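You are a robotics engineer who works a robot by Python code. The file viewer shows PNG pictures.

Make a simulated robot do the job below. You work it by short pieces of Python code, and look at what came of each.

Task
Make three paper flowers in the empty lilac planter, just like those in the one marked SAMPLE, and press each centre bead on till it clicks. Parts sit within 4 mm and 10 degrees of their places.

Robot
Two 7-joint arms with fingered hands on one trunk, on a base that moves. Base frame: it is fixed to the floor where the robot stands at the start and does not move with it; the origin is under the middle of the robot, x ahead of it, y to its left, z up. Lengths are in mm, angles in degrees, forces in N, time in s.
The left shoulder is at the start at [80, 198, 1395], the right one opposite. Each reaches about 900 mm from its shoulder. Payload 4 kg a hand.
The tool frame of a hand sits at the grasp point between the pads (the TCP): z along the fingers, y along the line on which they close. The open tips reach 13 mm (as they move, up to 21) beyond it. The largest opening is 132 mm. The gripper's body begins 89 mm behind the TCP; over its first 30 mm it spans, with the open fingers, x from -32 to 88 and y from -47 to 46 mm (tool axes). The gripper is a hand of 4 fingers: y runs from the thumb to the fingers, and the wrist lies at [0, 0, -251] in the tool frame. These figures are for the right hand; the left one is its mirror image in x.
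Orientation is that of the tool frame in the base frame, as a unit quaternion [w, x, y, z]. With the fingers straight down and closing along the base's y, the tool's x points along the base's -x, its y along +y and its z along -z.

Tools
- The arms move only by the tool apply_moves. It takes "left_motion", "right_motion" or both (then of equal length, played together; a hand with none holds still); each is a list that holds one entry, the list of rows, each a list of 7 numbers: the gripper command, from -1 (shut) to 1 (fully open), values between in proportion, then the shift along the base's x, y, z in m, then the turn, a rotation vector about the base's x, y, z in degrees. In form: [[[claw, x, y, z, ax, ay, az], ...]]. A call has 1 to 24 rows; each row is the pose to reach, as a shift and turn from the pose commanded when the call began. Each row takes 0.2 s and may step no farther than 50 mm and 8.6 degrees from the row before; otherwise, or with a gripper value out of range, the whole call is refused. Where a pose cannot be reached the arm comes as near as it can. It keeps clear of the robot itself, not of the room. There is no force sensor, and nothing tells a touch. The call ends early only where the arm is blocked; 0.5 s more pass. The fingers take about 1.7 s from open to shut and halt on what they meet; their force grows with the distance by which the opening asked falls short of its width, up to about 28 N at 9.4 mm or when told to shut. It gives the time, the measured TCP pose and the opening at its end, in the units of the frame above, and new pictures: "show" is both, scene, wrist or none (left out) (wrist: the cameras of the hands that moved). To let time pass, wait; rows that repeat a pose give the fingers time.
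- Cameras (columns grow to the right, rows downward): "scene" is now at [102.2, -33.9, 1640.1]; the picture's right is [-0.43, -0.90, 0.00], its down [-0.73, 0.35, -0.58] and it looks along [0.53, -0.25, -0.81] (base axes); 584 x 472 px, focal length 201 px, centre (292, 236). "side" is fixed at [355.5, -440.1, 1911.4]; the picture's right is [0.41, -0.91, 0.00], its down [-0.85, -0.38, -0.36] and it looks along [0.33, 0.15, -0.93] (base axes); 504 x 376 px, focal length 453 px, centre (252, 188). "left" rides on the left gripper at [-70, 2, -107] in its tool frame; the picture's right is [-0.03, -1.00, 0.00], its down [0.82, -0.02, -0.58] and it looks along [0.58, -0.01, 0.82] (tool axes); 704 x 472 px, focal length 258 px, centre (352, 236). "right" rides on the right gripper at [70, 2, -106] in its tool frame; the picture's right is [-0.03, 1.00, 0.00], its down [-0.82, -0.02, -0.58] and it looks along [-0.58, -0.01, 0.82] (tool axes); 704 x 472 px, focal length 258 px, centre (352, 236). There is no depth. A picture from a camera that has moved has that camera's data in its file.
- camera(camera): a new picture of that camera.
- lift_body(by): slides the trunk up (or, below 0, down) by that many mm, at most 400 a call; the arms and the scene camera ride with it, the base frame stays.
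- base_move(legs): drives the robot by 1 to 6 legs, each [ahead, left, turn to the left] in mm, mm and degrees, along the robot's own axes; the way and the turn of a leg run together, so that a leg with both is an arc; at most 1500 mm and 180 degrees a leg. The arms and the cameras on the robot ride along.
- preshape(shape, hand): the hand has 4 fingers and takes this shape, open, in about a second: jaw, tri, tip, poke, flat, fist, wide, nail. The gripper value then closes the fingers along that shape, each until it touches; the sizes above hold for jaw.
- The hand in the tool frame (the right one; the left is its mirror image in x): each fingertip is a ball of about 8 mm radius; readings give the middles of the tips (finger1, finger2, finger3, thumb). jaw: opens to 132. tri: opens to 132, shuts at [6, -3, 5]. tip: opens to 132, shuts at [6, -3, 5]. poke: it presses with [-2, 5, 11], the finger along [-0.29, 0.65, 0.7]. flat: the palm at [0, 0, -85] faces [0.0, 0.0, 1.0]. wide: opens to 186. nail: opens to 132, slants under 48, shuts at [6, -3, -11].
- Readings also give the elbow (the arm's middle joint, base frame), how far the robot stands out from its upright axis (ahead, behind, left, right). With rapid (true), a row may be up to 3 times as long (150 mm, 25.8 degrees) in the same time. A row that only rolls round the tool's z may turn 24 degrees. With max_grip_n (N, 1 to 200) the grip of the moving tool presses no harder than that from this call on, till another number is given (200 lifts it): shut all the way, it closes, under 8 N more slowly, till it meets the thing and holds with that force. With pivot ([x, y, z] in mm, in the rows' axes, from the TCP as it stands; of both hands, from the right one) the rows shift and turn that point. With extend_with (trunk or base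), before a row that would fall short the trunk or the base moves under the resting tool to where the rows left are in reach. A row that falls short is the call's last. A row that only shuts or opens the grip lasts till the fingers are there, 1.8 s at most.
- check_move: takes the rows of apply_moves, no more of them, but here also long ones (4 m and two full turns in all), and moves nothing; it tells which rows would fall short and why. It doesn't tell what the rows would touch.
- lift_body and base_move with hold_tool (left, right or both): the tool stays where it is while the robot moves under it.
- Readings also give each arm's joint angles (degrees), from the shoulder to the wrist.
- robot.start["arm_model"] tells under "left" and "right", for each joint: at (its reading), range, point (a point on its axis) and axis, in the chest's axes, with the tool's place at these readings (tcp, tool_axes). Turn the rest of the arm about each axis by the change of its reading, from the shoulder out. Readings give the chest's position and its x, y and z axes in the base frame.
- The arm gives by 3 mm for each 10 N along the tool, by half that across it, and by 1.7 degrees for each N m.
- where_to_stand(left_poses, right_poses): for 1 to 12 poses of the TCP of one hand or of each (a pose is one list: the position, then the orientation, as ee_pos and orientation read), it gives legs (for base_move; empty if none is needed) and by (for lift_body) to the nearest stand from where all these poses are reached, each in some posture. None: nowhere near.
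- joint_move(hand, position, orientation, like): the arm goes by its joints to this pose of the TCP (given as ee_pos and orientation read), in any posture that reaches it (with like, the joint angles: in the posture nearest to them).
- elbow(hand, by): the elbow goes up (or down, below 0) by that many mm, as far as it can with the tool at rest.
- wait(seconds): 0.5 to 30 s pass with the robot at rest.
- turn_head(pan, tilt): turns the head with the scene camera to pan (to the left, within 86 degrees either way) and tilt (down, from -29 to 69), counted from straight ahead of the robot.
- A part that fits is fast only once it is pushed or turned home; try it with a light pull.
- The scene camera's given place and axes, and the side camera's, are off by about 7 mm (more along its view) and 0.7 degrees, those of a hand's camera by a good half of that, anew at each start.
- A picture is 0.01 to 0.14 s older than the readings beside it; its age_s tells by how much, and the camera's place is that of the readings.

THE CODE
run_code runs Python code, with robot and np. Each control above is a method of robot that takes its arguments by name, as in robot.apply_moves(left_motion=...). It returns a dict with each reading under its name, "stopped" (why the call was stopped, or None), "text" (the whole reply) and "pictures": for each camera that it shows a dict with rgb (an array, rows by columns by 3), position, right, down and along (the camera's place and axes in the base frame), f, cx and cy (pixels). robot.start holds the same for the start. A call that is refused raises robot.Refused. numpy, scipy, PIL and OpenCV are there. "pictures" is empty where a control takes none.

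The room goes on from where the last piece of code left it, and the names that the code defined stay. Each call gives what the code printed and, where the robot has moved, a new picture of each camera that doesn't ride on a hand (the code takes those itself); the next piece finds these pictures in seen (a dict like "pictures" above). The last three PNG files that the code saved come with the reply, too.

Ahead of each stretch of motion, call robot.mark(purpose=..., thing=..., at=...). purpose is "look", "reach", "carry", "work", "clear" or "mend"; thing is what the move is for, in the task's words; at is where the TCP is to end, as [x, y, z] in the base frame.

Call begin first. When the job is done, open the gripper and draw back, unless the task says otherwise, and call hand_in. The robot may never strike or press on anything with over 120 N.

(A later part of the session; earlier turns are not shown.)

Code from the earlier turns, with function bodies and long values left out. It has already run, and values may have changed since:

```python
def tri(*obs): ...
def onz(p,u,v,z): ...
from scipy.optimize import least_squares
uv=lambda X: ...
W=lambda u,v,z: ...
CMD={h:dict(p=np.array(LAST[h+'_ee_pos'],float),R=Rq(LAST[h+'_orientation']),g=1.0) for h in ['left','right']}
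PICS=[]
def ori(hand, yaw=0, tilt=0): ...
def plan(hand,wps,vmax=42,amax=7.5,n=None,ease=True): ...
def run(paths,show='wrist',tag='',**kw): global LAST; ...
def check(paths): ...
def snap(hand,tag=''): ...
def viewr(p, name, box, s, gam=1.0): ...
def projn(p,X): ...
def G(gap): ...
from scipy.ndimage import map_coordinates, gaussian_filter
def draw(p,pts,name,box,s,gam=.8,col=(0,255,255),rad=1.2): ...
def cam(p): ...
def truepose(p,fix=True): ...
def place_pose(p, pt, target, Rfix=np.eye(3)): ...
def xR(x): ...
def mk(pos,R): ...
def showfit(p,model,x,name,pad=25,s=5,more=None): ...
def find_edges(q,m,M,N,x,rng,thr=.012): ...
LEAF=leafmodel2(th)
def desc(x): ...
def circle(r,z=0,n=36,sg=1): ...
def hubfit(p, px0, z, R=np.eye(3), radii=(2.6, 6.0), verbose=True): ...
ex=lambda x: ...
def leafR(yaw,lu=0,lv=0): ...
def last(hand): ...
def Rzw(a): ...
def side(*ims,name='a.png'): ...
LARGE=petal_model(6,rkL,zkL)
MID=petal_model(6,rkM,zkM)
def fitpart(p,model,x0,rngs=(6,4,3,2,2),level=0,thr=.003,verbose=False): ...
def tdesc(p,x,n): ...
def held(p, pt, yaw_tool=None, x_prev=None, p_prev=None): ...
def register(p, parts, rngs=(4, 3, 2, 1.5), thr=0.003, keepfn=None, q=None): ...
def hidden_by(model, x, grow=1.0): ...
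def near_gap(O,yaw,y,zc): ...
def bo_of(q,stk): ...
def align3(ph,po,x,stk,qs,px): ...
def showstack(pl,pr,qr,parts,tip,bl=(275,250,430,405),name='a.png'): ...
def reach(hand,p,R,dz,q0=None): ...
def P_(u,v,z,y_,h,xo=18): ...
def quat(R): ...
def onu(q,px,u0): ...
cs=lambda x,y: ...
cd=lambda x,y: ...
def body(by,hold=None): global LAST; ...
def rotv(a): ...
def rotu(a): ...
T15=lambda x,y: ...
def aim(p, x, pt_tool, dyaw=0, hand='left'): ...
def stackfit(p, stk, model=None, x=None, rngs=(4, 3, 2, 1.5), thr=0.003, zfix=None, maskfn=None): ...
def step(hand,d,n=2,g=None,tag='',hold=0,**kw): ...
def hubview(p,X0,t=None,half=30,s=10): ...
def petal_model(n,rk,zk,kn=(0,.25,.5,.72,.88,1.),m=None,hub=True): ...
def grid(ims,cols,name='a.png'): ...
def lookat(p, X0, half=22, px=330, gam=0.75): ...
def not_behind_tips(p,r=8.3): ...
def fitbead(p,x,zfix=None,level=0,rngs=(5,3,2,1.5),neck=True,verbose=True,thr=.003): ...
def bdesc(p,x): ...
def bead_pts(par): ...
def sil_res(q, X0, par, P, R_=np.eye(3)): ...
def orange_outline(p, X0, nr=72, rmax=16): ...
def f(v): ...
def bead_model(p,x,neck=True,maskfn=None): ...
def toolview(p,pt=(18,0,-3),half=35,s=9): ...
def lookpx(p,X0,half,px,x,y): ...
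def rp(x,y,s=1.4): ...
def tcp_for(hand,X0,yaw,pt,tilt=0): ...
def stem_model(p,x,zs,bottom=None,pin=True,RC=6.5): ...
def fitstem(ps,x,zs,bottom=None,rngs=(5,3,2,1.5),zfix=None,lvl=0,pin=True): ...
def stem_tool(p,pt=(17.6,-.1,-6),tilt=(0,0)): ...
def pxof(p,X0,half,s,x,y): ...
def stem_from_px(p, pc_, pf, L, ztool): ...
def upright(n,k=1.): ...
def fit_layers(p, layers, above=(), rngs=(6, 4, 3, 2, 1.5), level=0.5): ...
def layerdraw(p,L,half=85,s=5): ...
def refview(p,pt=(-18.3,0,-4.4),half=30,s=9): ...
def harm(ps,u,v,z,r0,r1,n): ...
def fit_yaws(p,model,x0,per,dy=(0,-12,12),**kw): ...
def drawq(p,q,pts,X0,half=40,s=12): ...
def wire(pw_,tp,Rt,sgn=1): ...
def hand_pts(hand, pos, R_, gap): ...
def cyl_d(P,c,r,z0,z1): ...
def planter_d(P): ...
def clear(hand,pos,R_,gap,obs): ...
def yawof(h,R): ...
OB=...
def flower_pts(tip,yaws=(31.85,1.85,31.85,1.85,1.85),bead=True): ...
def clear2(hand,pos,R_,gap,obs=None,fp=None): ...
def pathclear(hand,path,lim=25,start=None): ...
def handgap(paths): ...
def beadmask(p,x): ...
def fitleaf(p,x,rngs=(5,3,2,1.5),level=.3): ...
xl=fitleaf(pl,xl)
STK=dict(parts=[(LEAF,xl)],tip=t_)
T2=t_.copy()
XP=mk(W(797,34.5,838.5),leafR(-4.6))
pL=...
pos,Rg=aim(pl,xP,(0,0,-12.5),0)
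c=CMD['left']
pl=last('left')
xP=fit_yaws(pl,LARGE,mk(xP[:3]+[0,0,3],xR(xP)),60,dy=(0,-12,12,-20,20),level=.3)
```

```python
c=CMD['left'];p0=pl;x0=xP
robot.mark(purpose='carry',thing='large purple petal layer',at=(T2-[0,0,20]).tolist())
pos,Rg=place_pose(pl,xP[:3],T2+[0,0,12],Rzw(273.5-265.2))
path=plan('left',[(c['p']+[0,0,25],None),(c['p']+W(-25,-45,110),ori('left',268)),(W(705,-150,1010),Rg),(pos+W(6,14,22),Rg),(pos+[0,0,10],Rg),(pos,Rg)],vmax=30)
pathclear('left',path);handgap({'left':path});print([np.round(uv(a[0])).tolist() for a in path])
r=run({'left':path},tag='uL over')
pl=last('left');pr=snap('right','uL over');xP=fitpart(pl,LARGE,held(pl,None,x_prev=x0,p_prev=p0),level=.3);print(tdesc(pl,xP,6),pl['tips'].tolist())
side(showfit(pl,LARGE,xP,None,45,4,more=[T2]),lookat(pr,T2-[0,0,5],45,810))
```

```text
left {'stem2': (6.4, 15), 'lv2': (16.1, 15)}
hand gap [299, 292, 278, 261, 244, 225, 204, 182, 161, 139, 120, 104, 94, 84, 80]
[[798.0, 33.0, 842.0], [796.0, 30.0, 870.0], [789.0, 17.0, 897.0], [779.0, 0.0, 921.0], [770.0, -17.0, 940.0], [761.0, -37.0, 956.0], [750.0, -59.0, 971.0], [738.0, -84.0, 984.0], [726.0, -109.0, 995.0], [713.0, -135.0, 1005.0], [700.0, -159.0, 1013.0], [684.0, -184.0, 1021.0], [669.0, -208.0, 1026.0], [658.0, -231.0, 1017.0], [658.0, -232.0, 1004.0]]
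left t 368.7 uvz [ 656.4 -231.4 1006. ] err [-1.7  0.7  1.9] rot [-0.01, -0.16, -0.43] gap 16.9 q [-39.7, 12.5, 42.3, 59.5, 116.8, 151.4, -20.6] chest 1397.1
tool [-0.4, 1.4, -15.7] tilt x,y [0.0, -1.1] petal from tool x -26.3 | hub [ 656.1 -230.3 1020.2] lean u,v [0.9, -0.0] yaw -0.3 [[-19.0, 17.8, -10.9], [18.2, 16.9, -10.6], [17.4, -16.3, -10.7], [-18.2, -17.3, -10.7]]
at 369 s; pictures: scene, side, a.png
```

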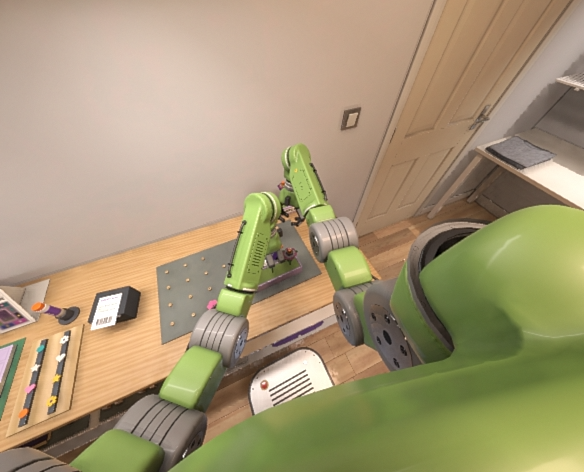

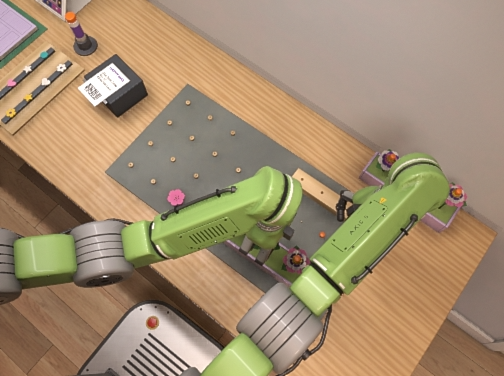

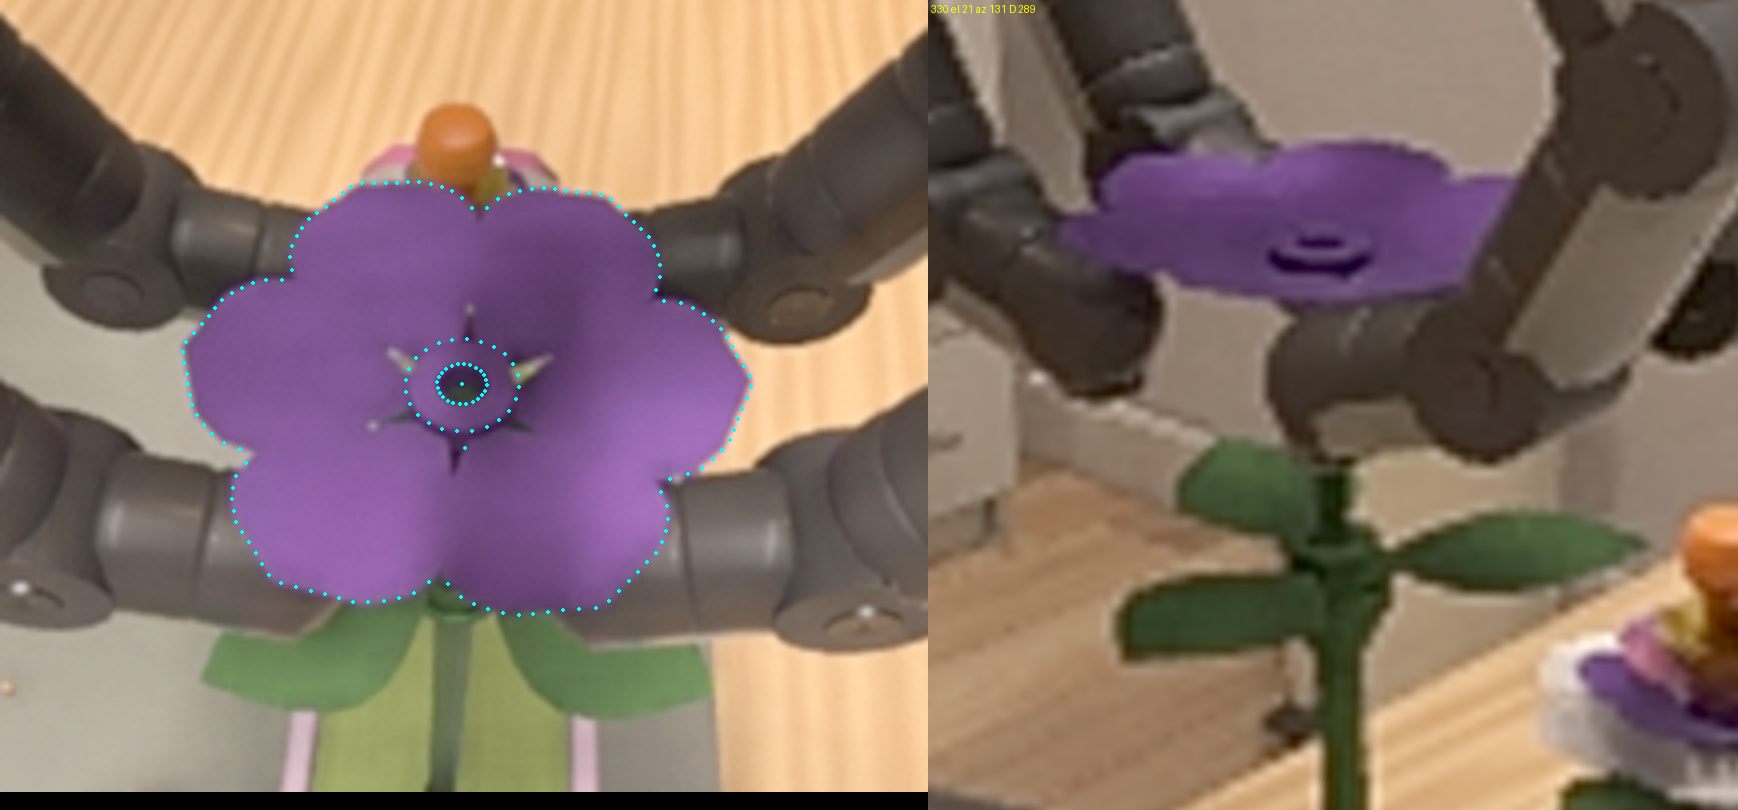

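```python
def fingers_mask(p):
    tp,Rt=truepose(p);q=cam(p);o=Rt.T@(q['position']-tp)
    def f(M,q_=None):
        Mt=(M-tp)@Rt;k=np.ones(len(M),bool)
        for z in(-3,-11,-18):
            X=o+(Mt-o)*((z-o[2])/(Mt[:,2]-o[2]))[:,None];k&=~((np.abs(np.abs(X[:,0])-18)<9.5)&(np.abs(X[:,1])>np.abs(p['tips'][:,1]).min()-9)&(Mt[:,2]>z))
        return k
    return f
hid=hidden_by(LARGE,xP,1.5)
ql=register(pl,STK['parts'],keepfn=lambda M,q:hid(M,q)&fingers_mask(pl)(M))
qr2=register(pr,STK['parts'])
Hh=hubfit(pl,projn(cam(pl),xP[:3]),xP[2])
X_,e=tri((ql,*projn(cam(pl),Hh)),(qr2,*lookpx(pr,T2-[0,0,5],45,810,1320-928,243)));print('hub-tip',uv(X_-STK['tip']),e)
for z in(10,11,12,13,14): print(z,uv(onz(ql,*projn(cam(pl),Hh),STK['tip'][2]+z)-STK['tip']))
c=np.array([704,472])-projn(qr2,T2-[0,0,10]);M=np.vstack([LEAF[0]@xR(xl).T+xl[:3],circle(1.85,n=12)[0]+STK['tip'],circle(6,n=24)[0]+X_,circle(6,n=24)[0]+xl[:3]-[0,0,1]])
side(draw(pr,projn(qr2,M),None,(int(c[0])-40,int(c[1])-40,int(c[0])+40,int(c[1])+40),11,.7))
```

```text
reg left [0.12, 0.96] inl 50 / 50
  reg right [-1.02, -1.29] inl 154 / 174
hubfit [ 656.1 -230.2 1020.2] edge offs px [0.04, -0.66] med 0.16 n 68
hub-tip [ 0.4 -0.9 12.7] [0.1, 0.1]
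10 [ 0.6 -2.7 10. ]
11 [ 0.6 -2.  11. ]
12 [ 0.5 -1.3 12. ]
13 [ 0.4 -0.6 13. ]
14 [ 0.4  0.1 14. ]
at 369 s; pictures: a.png
```

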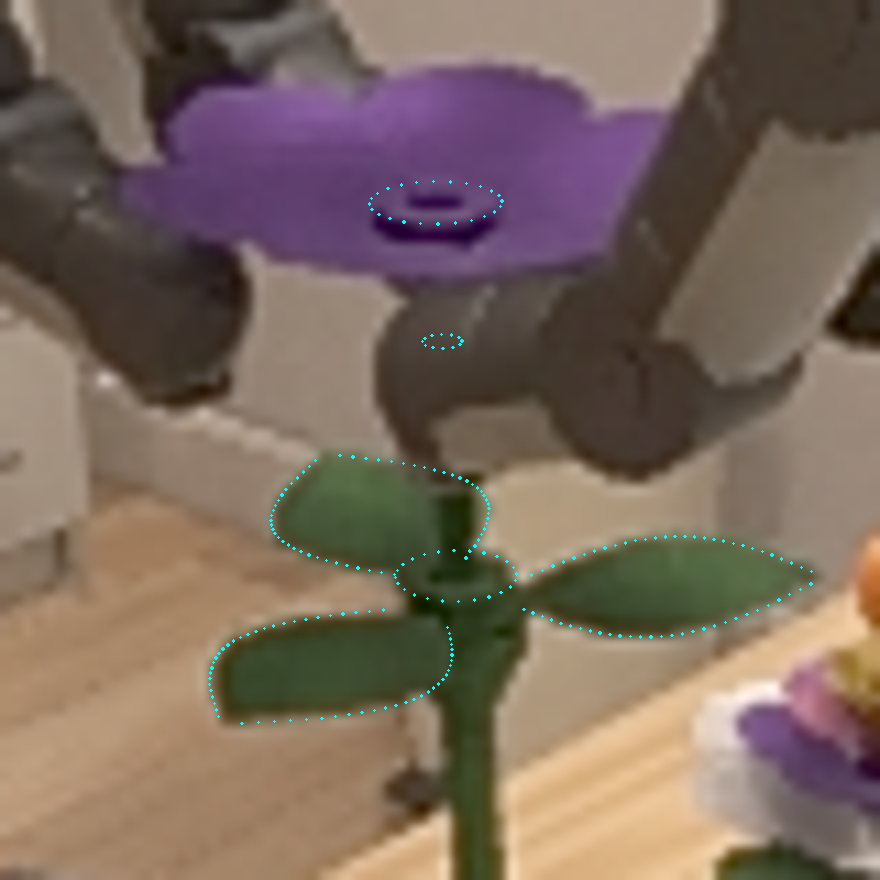

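```python
p0=pl;x0=xP
r=step('left',W(-.4,.9,-6.3),n=2,tag='uL near')
pl=last('left');pr=snap('right','uL near');xP=fitpart(pl,LARGE,held(pl,None,x_prev=x0,p_prev=p0),level=.3);print(tdesc(pl,xP,6))
def hub_vs_tip(pl,pr,model,x,stk,hubr=6.0):
    hid=hidden_by(model,x,1.5)
    ql=register(pl,stk['parts'],keepfn=lambda M,q:hid(M,q)&fingers_mask(pl)(M));qr=register(pr,stk['parts'])
    Hh=hubfit(pl,projn(cam(pl),x[:3]),x[2],verbose=False)
    pxl=projn(cam(pl),Hh);img=gaussian_filter(pr['rgb'].astype(float),(.5,.5,0))/255;best=None
    for z0 in np.arange(-3,3.1,1.5):
        z=x[2]+z0
        for rng in(2.5,1.5):
            x_=mk(onz(ql,*pxl,z),xR(x));ok,e_,n=find_edges(qr,img,*model,x_,rng,.003);Mr=model[0]@xR(x).T
            s=least_squares(lambda v:((projn(qr,Mr+onz(ql,*pxl,v[0]))-e_)*n).sum(1)[ok],[z],loss='cauchy',f_scale=.35);z=s.x[0]
        sc=int((np.abs(s.fun)<.4).sum())
        if best is None or sc>best[0]: best=(sc,z)
    X_=onz(ql,*pxl,best[1]);print('  hub-tip',np.round(uv(X_-stk['tip']),2).tolist(),'inl',best[0]);return X_,ql,qr
X_,ql,qr2=hub_vs_tip(pl,pr,LARGE,xP,STK)
c=np.array([704,472])-projn(qr2,T2-[0,0,10]);M=np.vstack([LARGE[0]@xR(xP).T+X_,circle(1.85,n=12)[0]+STK['tip']])
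c2=np.array([704,472])-projn(ql,X_)
side(draw(pl,projn(ql,circle(1.85,n=16)[0]+STK['tip']),None,(int(c2[0])-25,int(c2[1])-25,int(c2[0])+25,int(c2[1])+25),14,.55),draw(pr,projn(qr2,M),None,(int(c[0])-40,int(c[1])-40,int(c[0])+40,int(c[1])+40),10,.7))
```

```text
left t 369.7 uvz [ 656.6 -230.9 1001.3] err [-1.1  0.2  3.5] rot [-0.01, -0.16, -0.43] gap 16.9 q [-39.5, 11.7, 43.0, 58.7, 118.9, 148.9, -18.7] chest 1397.1
tool [-0.4, 1.4, -15.6] tilt x,y [0.1, -1.1] petal from tool x -26.3 | hub [ 655.3 -229.3 1015.2] lean u,v [0.8, 0.0] yaw -0.3
  reg left [1.0, 0.55] inl 28 / 29
  reg right [-1.03, -1.16] inl 135 / 174
  hub-tip [0.54, 0.57, 7.39] inl 92
at 370 s; pictures: scene, side, a.png
```

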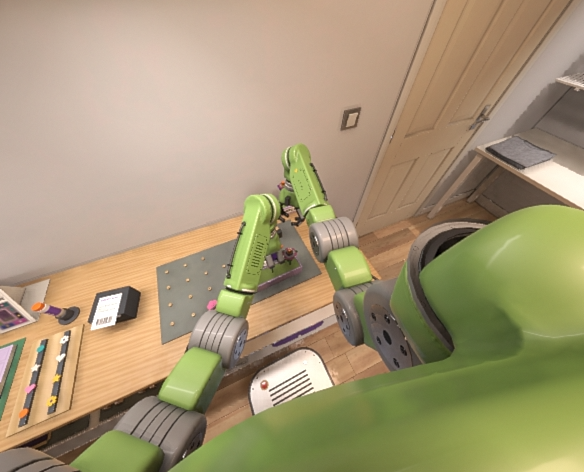

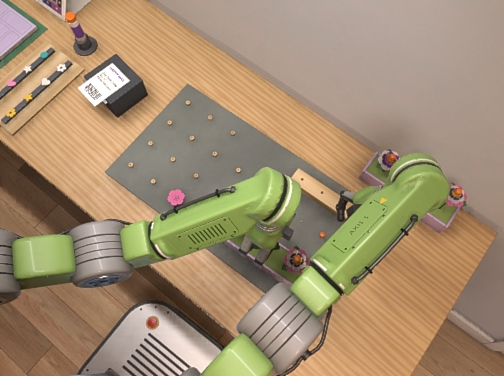

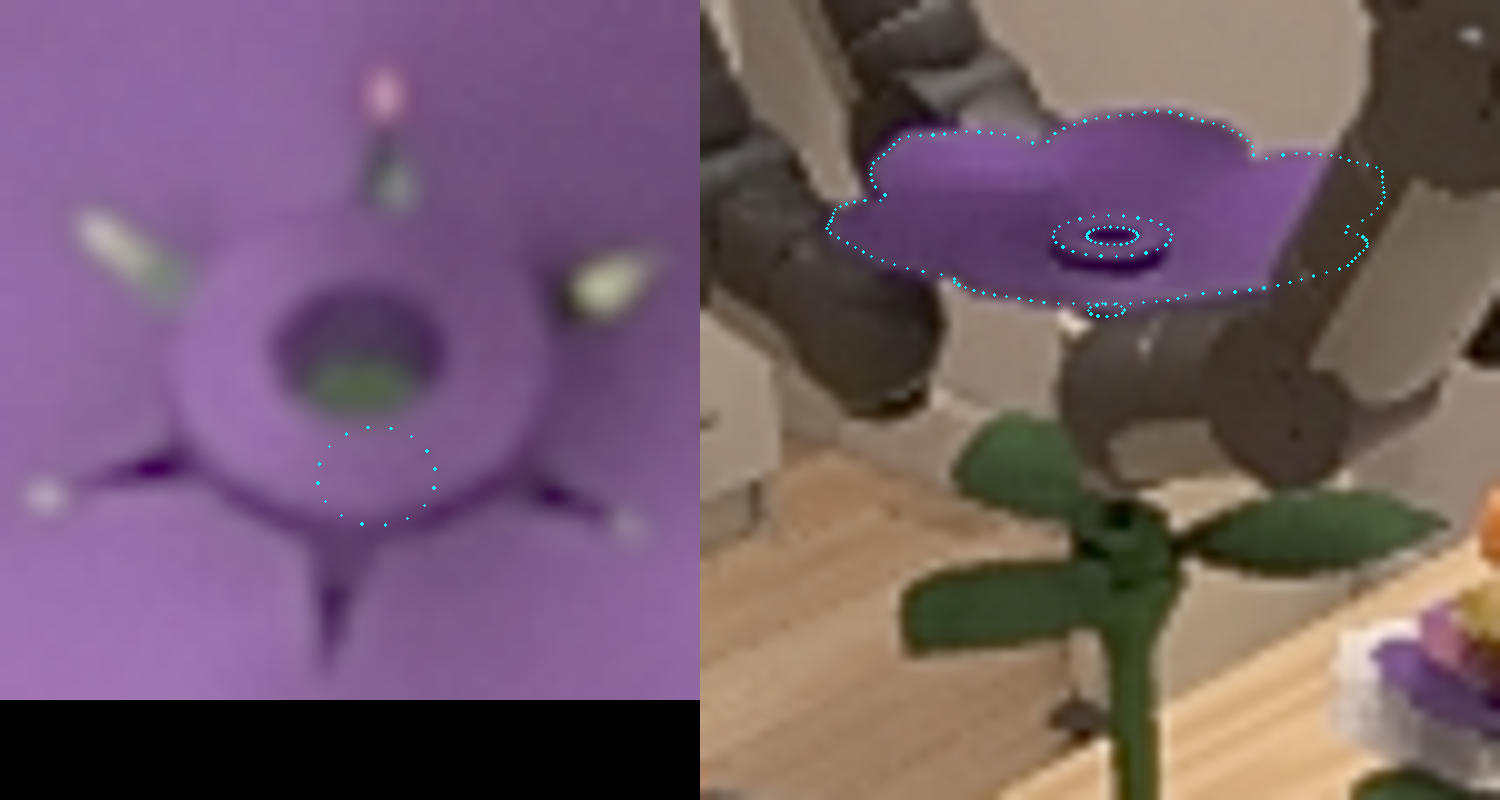

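```python
p0=pl;x0=xP;c=CMD['left']
r=run({'left':[(c['p']+W(-.4,-.4,-z),c['R'],c['g']) for z in(2.5,6,9,11.5)]},tag='uL enter')
pl=last('left');pr=snap('right','uL enter');xP=fitpart(pl,LARGE,held(pl,None,x_prev=x0,p_prev=p0),level=.3);print(tdesc(pl,xP,6))
side(hubview(pl,xP[:3],None,40,9),lookat(pr,T2-[0,0,10],45,810))
```

```text
left t 370.8 uvz [ 658.1 -231.6  989.5] err [ 0.8 -0.   3.2] rot [-0.01, -0.16, -0.43] gap 16.9 q [-39.5, 12.5, 40.2, 59.6, 121.0, 146.4, -16.6] chest 1397.1
tool [-0.5, 1.4, -15.7] tilt x,y [0.6, -0.5] petal from tool x -26.3 | hub [ 654.9 -229.3 1004.9] lean u,v [0.3, -0.6] yaw -0.4
at 371 s; pictures: scene, side, a.png
```

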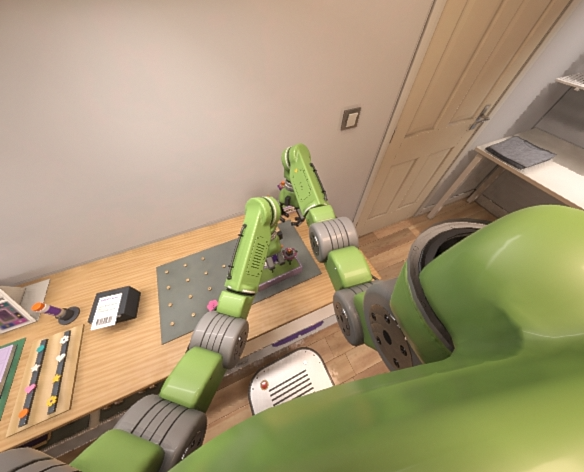

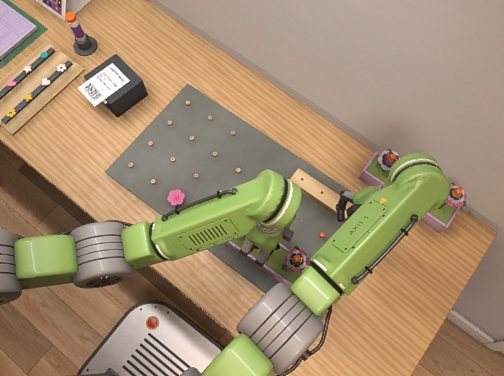

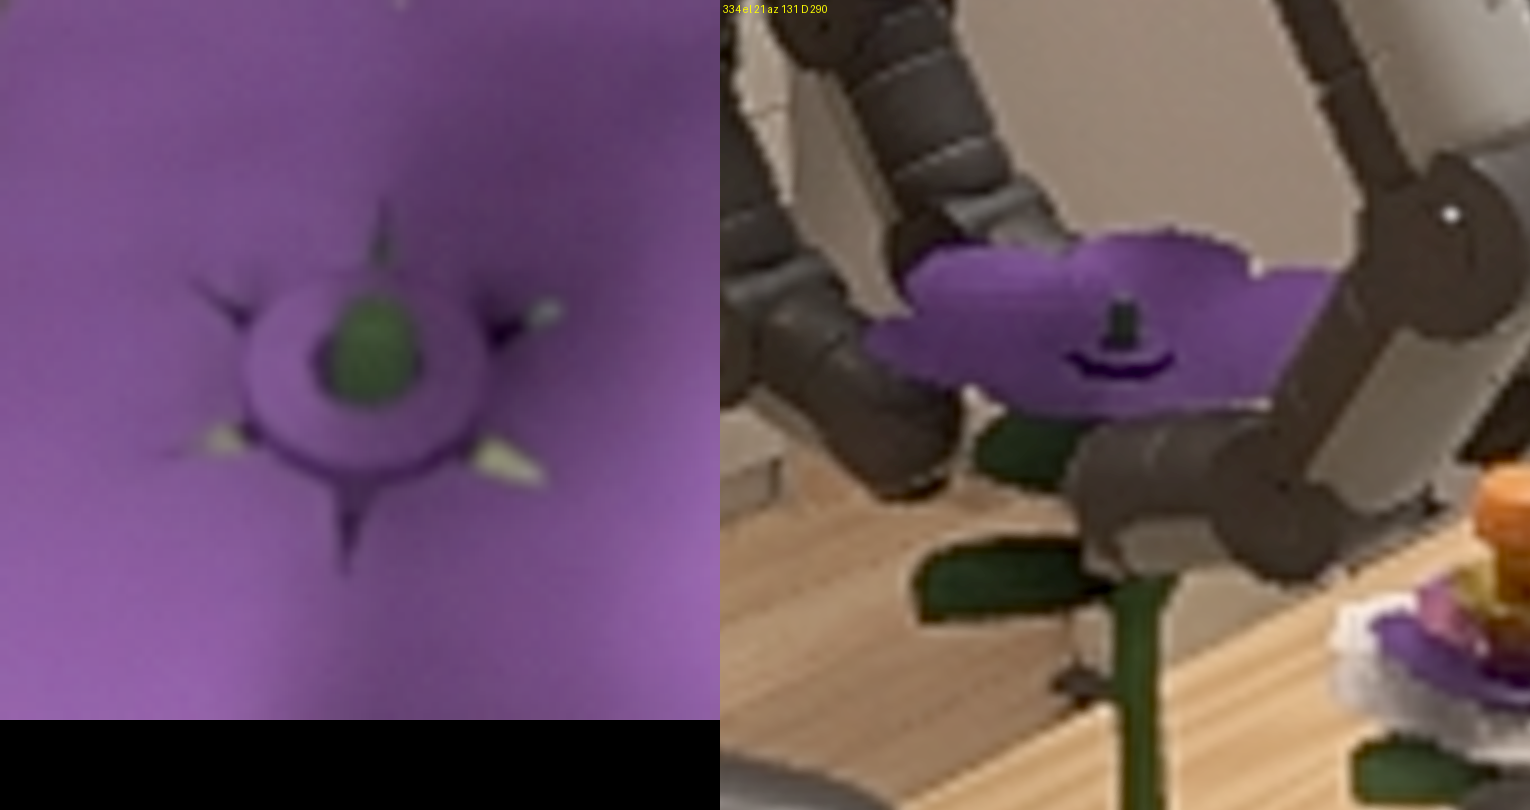

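```python
c=CMD['left'];tp,Rt=truepose(pl);d=Rt@np.array([-.5,1.2,0]);d[2]=0;p_=c['p'].copy()
robot.mark(purpose='clear',thing='large purple petal layer',at=(p_+d+[0,0,34]).tolist())
rows=[(p_+d*k_,c['R'],G(g)) for g,k_ in((24,.3),(30,.6),(35,1),(40,1),(44,1),(47,1))]
r=run({'left':rows},tag='uL open',max_grip_n=200)
pl=last('left');xP2=fit_yaws(pl,LARGE,mk(T2-[0,0,18],leafR(2,-1.5,-1.5)),60,dy=(0,-6,6),level=.3);print(tdesc(pl,xP2,6),pl['tips'].tolist())
pr=snap('right','uL open')
side(showfit(pl,LARGE,xP2,None,45,4),lookat(pr,T2-[0,0,10],45,810))
```

```text
left t 373.7 uvz [ 656.6 -229.8  989.6] err [0.6 1.4 3.3] rot [-0.01, -0.16, -0.43] gap 48.3 q [-39.5, 10.8, 43.5, 57.2, 122.3, 144.7, -15.3] chest 1397.1
inliers 143 / 180
tool [-0.3, 1.6, -1.2] tilt x,y [1.0, 1.8] petal from tool x 27.2 | hub [ 654.2 -230.2  989.3] lean u,v [-2.0, -1.0] yaw 6.1 [[-17.8, 30.9, -9.9], [17.4, 32.3, -10.0], [17.9, -31.2, -10.2], [-18.2, -31.4, -11.0]]
at 374 s; pictures: scene, side, a.png
```

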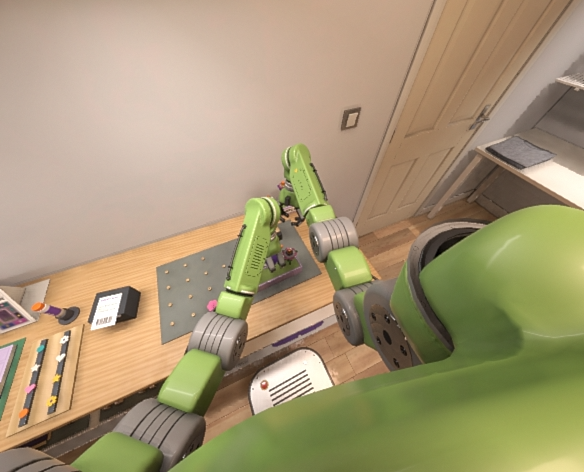

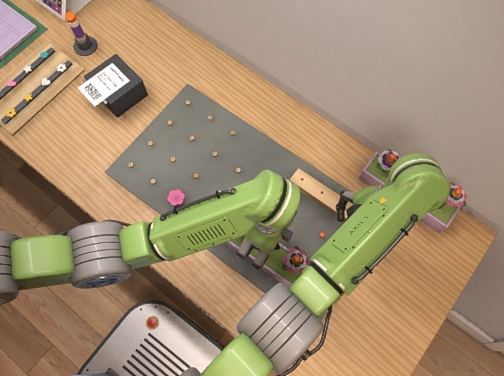

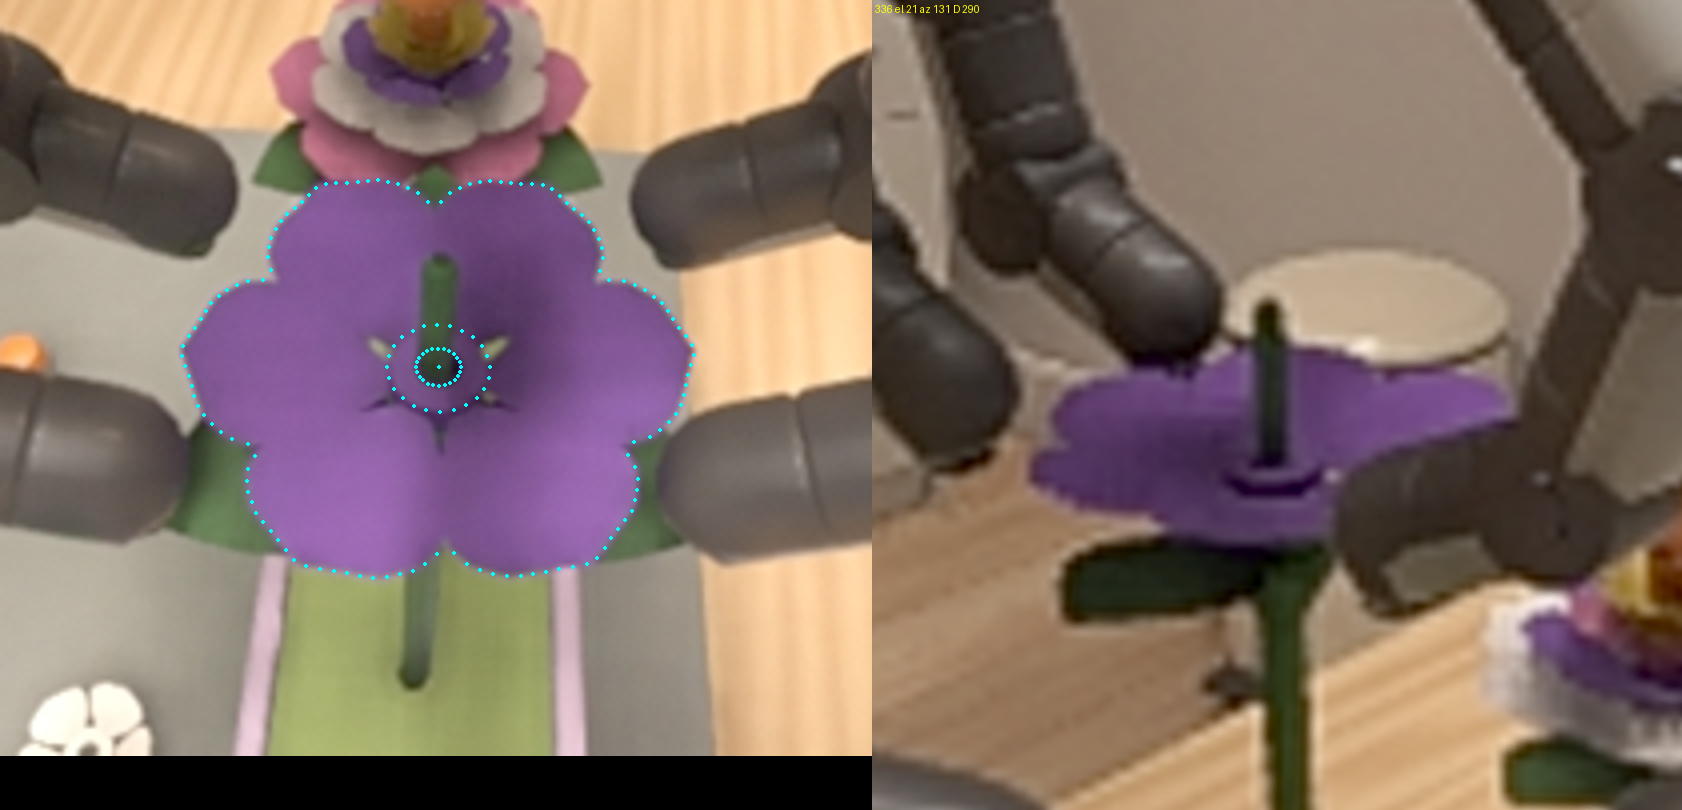

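```python
for p in PICS:
    if 'M ' in p['tag'][:7] and p['tag'][0]!='M' and p['hand']=='left':
        tp,Rt=truepose(p);s=''
        if any(w in p['tag'] for w in('down','close','lift','over','near','enter','low')):
            z=-Rt[:,2];a=Rt[:,0]
            try: x_=fitpart(p,MID,mk(tp+Rt@[-18.4,0,-1.5],np.c_[a,np.cross(z,a),z]),level=.3);s=tdesc(p,x_,6)
            except Exception as e: s='-'
        print(p['i'],p['tag'],uv(p['tp']),round(yawof(p['hand'],p['tR']),1),np.round(p['tips'][:,1]).tolist(),s)
M=MID[0];print(np.hypot(M[:,0],M[:,1]).max(),M[:,2].min(),M[:,2].max())
XM=fitpart(PICS[310],MID,mk(W(641,33,838.5),leafR(20.3)),level=1);print(desc(XM))
```

```text
107 pM hover [779.2 -47.3 847.8] 200.0 [27.0, 27.0, -26.0, -27.0] tool [-16.9, -0.8, 10.3] tilt x,y [-0.5, 0.3] petal from tool x -0.3 | hub [794.2 -42.  837.9] lean u,v [0.3, 0.5] yaw -159.7
108 pM down [778.4 -49.5 838.6] 200.1 [27.0, 27.0, -26.0, -27.0] tool [-19.0, 0.8, -0.9] tilt x,y [-0.6, 0.1] petal from tool x -0.2 | hub [795.2 -42.4 837.9] lean u,v [0.2, 0.4] yaw -159.7
109 pM close [778.7 -47.3 836.5] 200.0 [24.0, 24.0, -24.0, -25.0] tool [-18.5, 0.2, -1.8] tilt x,y [-0.2, -0.4] petal from tool x -0.8 | hub [796.9 -42.2 837.9] lean u,v [0.1, -0.3] yaw -159.1
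110 pM closed [778.7 -47.2 836.5] 200.1 [24.0, 22.0, -23.0, -25.0] tool [-18.4, 0.0, -1.6] tilt x,y [-0.6, 0.3] petal from tool x -0.9 | hub [796.8 -42.2 837.8] lean u,v [0.2, 0.5] yaw -159.1
111 pM lift [779.3 -49.8 845.2] 200.0 [22.0, 22.0, -20.0, -23.0] tool [-18.5, 0.4, 1.0] tilt x,y [1.8, 1.1] petal from tool x -0.8 | hub [795.6 -42.5 845. ] lean u,v [-2.3, 0.4] yaw -159.1
112 pM wait [778.8 -49.5 845.5] 200.0 [22.0, 22.0, -20.0, -23.0] 
113 pM over [ 638.1 -155.   961.9] 210.7 [22.0, 22.0, -20.0, -23.0] tool [-18.3, 0.6, 1.5] tilt x,y [1.9, 2.1] petal from tool x -0.7 | hub [ 654.4 -144.8  958.7] lean u,v [-2.8, 0.9] yaw -148.7
115 pM enter [ 640.2 -158.2  948.6] 210.7 [22.0, 22.0, -20.0, -23.0] tool [-18.4, 0.6, 1.3] tilt x,y [1.8, 1.5] petal from tool x -0.7 | hub [ 654.8 -146.   947.5] lean u,v [-2.4, 0.3] yaw -148.6
117 pM released [ 639.  -157.1  964.6] 210.7 [27.0, 25.0, -26.0, -26.0] 
224 wM hover [858.4 106.1 853.1] 201.0 [27.0, 28.0, -27.0, -27.0] tool [-22.2, -0.4, -2.4] tilt x,y [12.3, 11.4] petal from tool x -0.6 | hub [878.6 112.8 855.4] lean u,v [-15.7, 6.0] yaw -158.2
233 wM over [ 646.  -315.9  989.9] 211.4 [20.0, 17.0, -16.0, -21.0] tool [-18.3, 1.4, -0.6] tilt x,y [0.6, -1.7] petal from tool x 0.3 | hub [ 660.1 -305.2  990.5] lean u,v [-0.2, -1.6] yaw -149.0
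234 wM near [ 646.6 -317.   984.2] 211.3 [19.0, 16.0, -16.0, -19.0] tool [-18.2, 2.6, -1.1] tilt x,y [0.0, -2.1] petal from tool x 0.3 | hub [ 660.8 -305.7  984.9] lean u,v [0.6, -1.6] yaw -148.9
236 wM enter [ 647.5 -318.3  977. ] 211.4 [19.0, 16.0, -16.0, -19.0] tool [-18.3, 2.7, -1.7] tilt x,y [0.7, -2.5] petal from tool x 0.1 | hub [ 661.3 -305.5  976.6] lean u,v [0.1, -2.3] yaw -148.8
237 wM released [ 647.6 -316.8  991.1] 211.4 [29.0, 30.0, -29.0, -29.0] 
22.209761778301484 0.0 3.8139149650695097
hub [638.6  32.4 837.7] lean u,v [1.0, 0.3] yaw 20.5
at 374 s; pictures: none, as the robot has not moved
```

```python
c=CMD['left']
r=run({'left':[(c['p']+[0,0,z],c['R'],G(47)) for z in(7,21,34)]},tag='uL released')
pl=last('left');pr=snap('right','uL released')
L=fit_layers(pl,[(LARGE,mk(xP2[:3]+[0,0,1.5],xR(xP2))),(LEAF,STK['parts'][0][1])])
side(hubview(pl,T2-[0,0,10],None,30,12),layerdraw(pl,L,75,5))
```

```text
left t 374.7 uvz [ 655.  -230.4 1023.6] err [-1.   0.8  3.3] rot [-0.09, -0.07, -0.36] gap 48.3 q [-39.5, 9.9, 51.0, 53.7, 116.6, 151.7, -20.9] chest 1397.1
   126 hub [ 654.3 -229.7  989.9] lean u,v [-1.9, -1.4] yaw 6.0
   42 hub [ 654.7 -229.4  987.7] lean u,v [-1.9, -1.6] yaw 34.2
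at 375 s; pictures: scene, side, a.png
```

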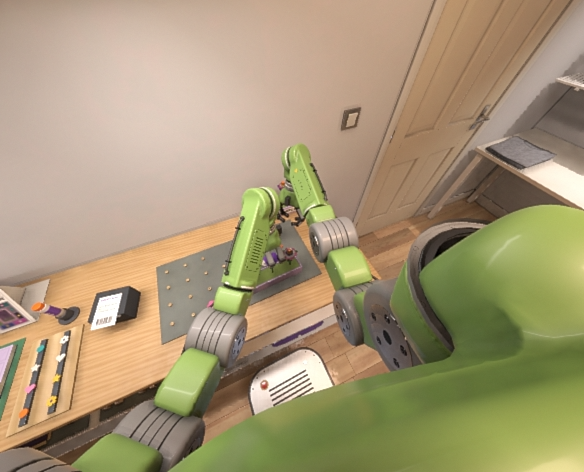

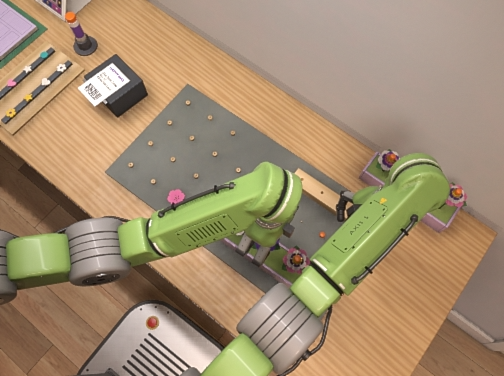

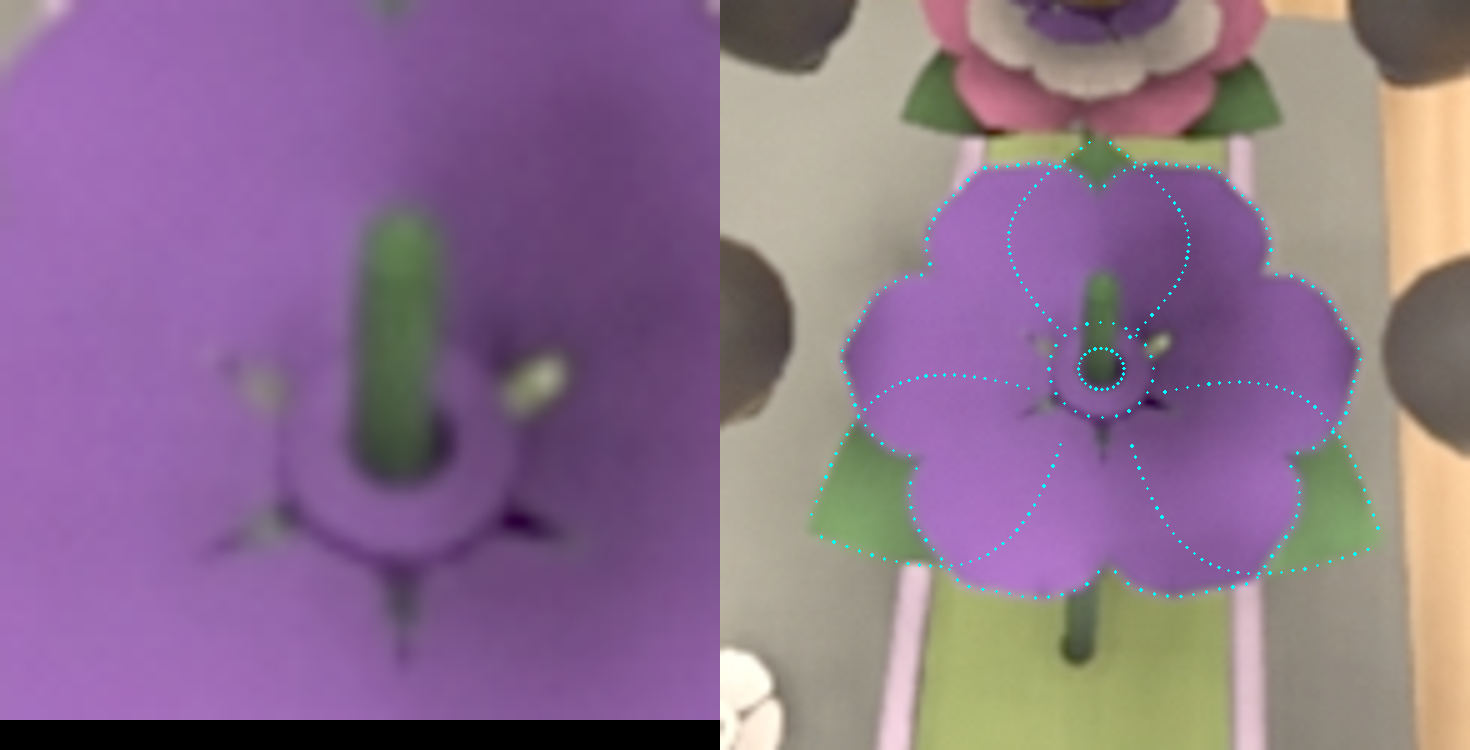

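```python
t_=onz(cam(pl),*pxof(pl,T2-[0,0,10],30,12,402,247),L[0][1][2]+18.3);print(uv(t_),uv(t_-L[0][1][:3]))
STK=dict(parts=L,tip=t_);T2=t_.copy();OB['lv2']=(T2*[1,1,0],37,982,997);OB['stem2']=(T2*[1,1,0],3,877,1012);OB.pop('pinkM')
pos,Rg=tcp_for('left',W(640,33.5,838),260.4,(-18.4,0,-1.5))
pL=plan('left',[(W(654,-175,1028),ori('left',270),G(44)),(W(644,-45,965),Rg,G(40)),(pos+W(0,-6,48),Rg,G(38)),(pos+[0,0,15],Rg,G(38))],vmax=42)
pathclear('left',pL);r=check({'left':pL})
robot.mark(purpose='reach',thing='pink mid petal layer',at=pos.tolist())
r=run({'left':pL},tag='kM hover')
pl=last('left');xM=fit_yaws(pl,MID,mk(W(640,33.5,838),leafR(20.4)),60,level=1);print(tdesc(pl,xM,6),pl['tips'].tolist())
side(showfit(pl,MID,xM,None,45,4))
```

```text
[ 654.2 -230.4 1008.2] [-0.1 -0.7 18.3]
left {}
9 rows: every row is in reach
left fingertips at the last pose, as now bent (base frame): [[603.0, -98.0, 864.0], [588.0, -131.0, 864.0], [646.0, -155.0, 864.0], [660.0, -122.0, 865.0]]
left t 376.9 uvz [635.3  18.4 857.5] err [-1.6  3.   6. ] rot [-0.22, 0.13, -0.24] gap 39.1 q [-9.6, -17.7, 44.2, 71.5, 138.5, 121.0, -42.3] chest 1397.0
inliers 162 / 180
tool [-15.6, -1.2, 17.8] tilt x,y [-0.4, 0.1] petal from tool x -0.1 | hub [640.7  34.9 839. ] lean u,v [-0.2, 0.4] yaw 20.2 [[-18.0, 28.1, -10.6], [18.2, 26.5, -10.9], [17.4, -26.9, -11.4], [-17.5, -26.8, -11.0]]
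at 377 s; pictures: scene, side, a.png
```

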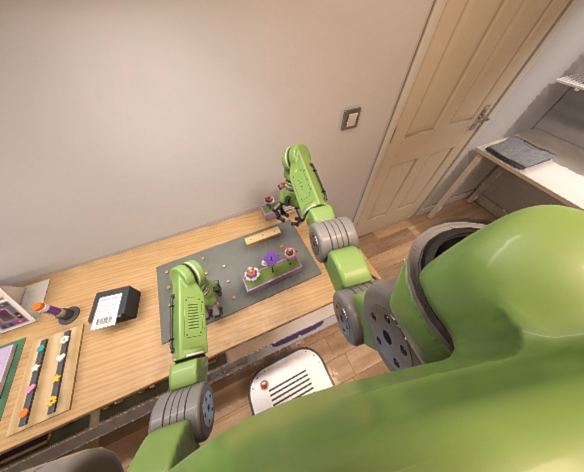

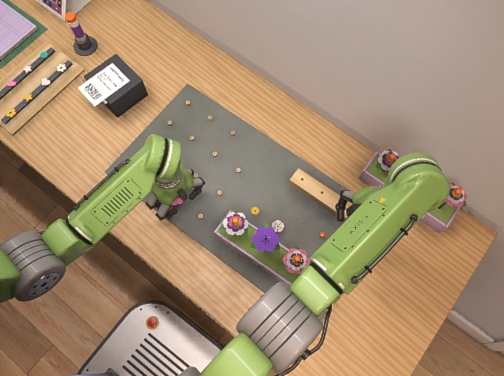

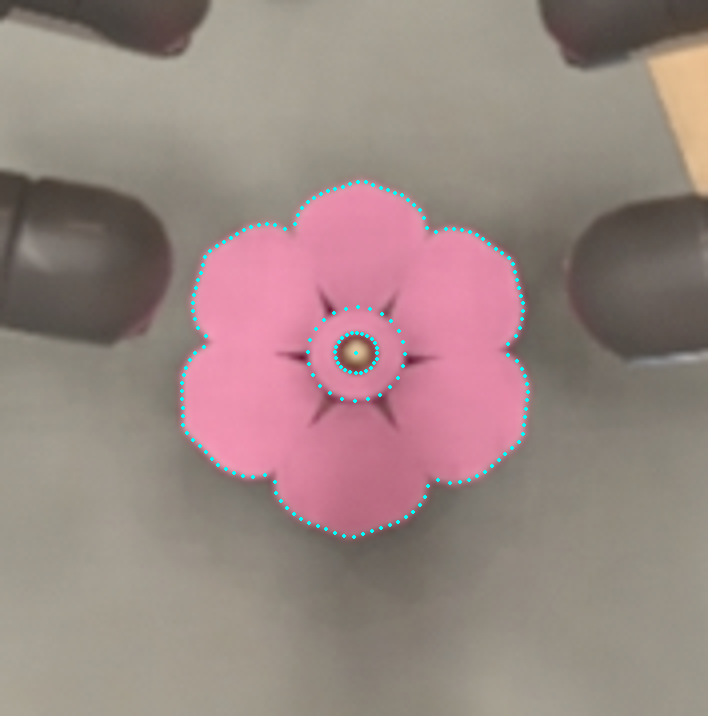

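```python
pos,Rg=aim(pl,xM,(-18.3,0,-1.5),0);print(uv(pos-CMD['left']['p']))
r=run({'left':plan('left',[(pos+[0,0,10],Rg),(pos,Rg)],n=3,ease=False)},tag='kM down')
pl=last('left');xM=fitpart(pl,MID,xM,level=1);print(tdesc(pl,xM,6),pl['tips'].tolist())
for p in PICS[224:233]:
    if p['hand']=='left':
        tp,Rt=truepose(p);z=-Rt[:,2];a=Rt[:,0];x_=fitpart(p,MID,mk(tp+Rt@[-18.4,0,-1.5],np.c_[a,np.cross(z,a),z]),level=.3);print(p['i'],p['tag'],np.round(p['tips'][:,1]).tolist(),tdesc(p,x_,6))
side(showfit(pl,MID,xM,None,45,4),toolview(PICS[110],(-18,0,-1),95,4))
```

```text
[  0.8  -2.9 -19.3]
left t 378.0 uvz [637.2  14.2 837.2] err [-0.5  1.7  5. ] rot [-0.1, -0.06, -0.24] gap 39.1 q [-10.2, -15.9, 40.7, 70.1, 141.1, 116.4, -39.0] chest 1397.0
tool [-19.6, -0.0, -2.7] tilt x,y [-0.6, 0.0] petal from tool x -0.1 | hub [639.3  35.5 838.3] lean u,v [-0.1, 0.5] yaw 20.3 [[-18.0, 28.1, -10.6], [18.2, 26.5, -10.9], [17.4, -26.9, -11.4], [-17.5, -26.8, -11.0]]
224 wM hover [27.0, 28.0, -27.0, -27.0] tool [-22.2, -0.4, -2.4] tilt x,y [12.3, 11.4] petal from tool x -0.6 | hub [878.6 112.8 855.4] lean u,v [-15.7, 6.0] yaw -158.2
227 down [27.0, 28.0, -27.0, -27.0] tool [-18.7, -0.0, -1.2] tilt x,y [-0.5, 0.5] petal from tool x 0.1 | hub [872.6 112.9 839.1] lean u,v [0.5, 0.5] yaw -159.7
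229 close [21.0, 20.0, -20.0, -24.0] tool [-18.0, -0.7, -0.8] tilt x,y [-1.1, 0.1] petal from tool x 0.1 | hub [874.1 112.5 838.9] lean u,v [1.1, 0.4] yaw -159.8
231 lift [21.0, 18.0, -17.0, -24.0] tool [-18.0, -0.9, 0.3] tilt x,y [-0.4, -0.4] petal from tool x -0.1 | hub [872.4 111.8 846.3] lean u,v [0.6, -0.4] yaw -159.5
at 378 s; pictures: scene, side, a.png
```

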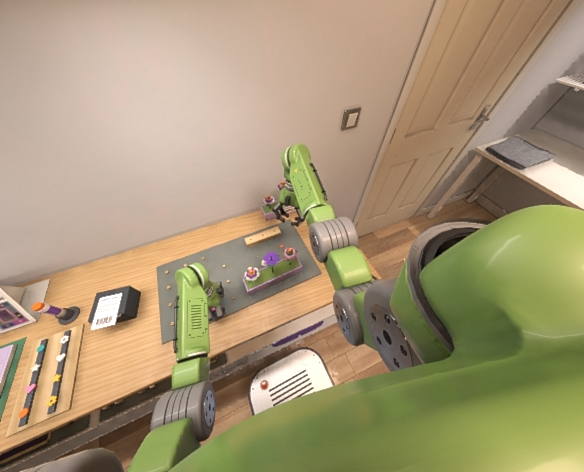

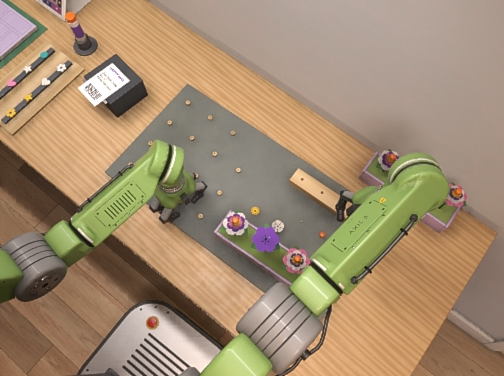

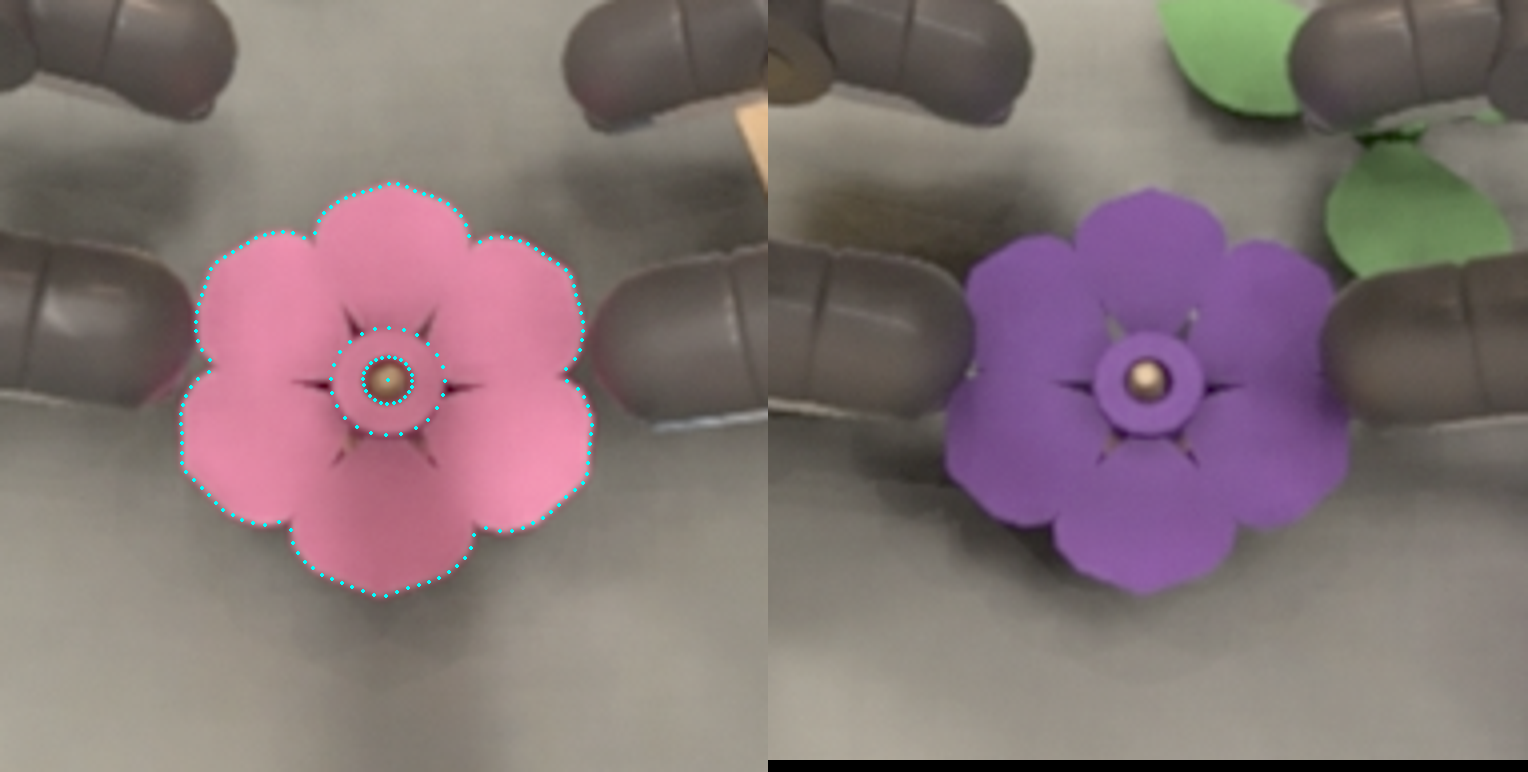

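```python
pos,Rg=aim(pl,xM,(-18.6,0,-1.9),0);print(uv(pos-CMD['left']['p']))
r=run({'left':[(pos,Rg,G(38))]+[(pos,Rg,G(26))]*4},tag='kM close',max_grip_n=1.7)
pl=last('left');xM=fitpart(pl,MID,xM,level=1);print(tdesc(pl,xM,6),pl['tips'].tolist())
side(showfit(pl,MID,xM,None,45,4),toolview(PICS[229],(-18,0,-1),95,4))
```

```text
[0.2 1.  0.8]
left t 379.5 uvz [638.4  15.3 836.6] err [0.5 1.8 3.6] rot [0.03, -0.25, -0.4] gap 30.9 q [-10.1, -16.0, 40.9, 70.2, 141.0, 116.6, -39.3] chest 1397.3
tool [-18.0, -0.6, -1.2] tilt x,y [-0.6, -1.3] petal from tool x 0.2 | hub [641.   33.9 838. ] lean u,v [1.2, 0.4] yaw 19.8 [[-17.9, 24.8, -10.9], [17.9, 20.8, -10.8], [19.1, -21.2, -11.9], [-18.4, -25.2, -10.2]]
at 380 s; pictures: scene, side, a.png
```

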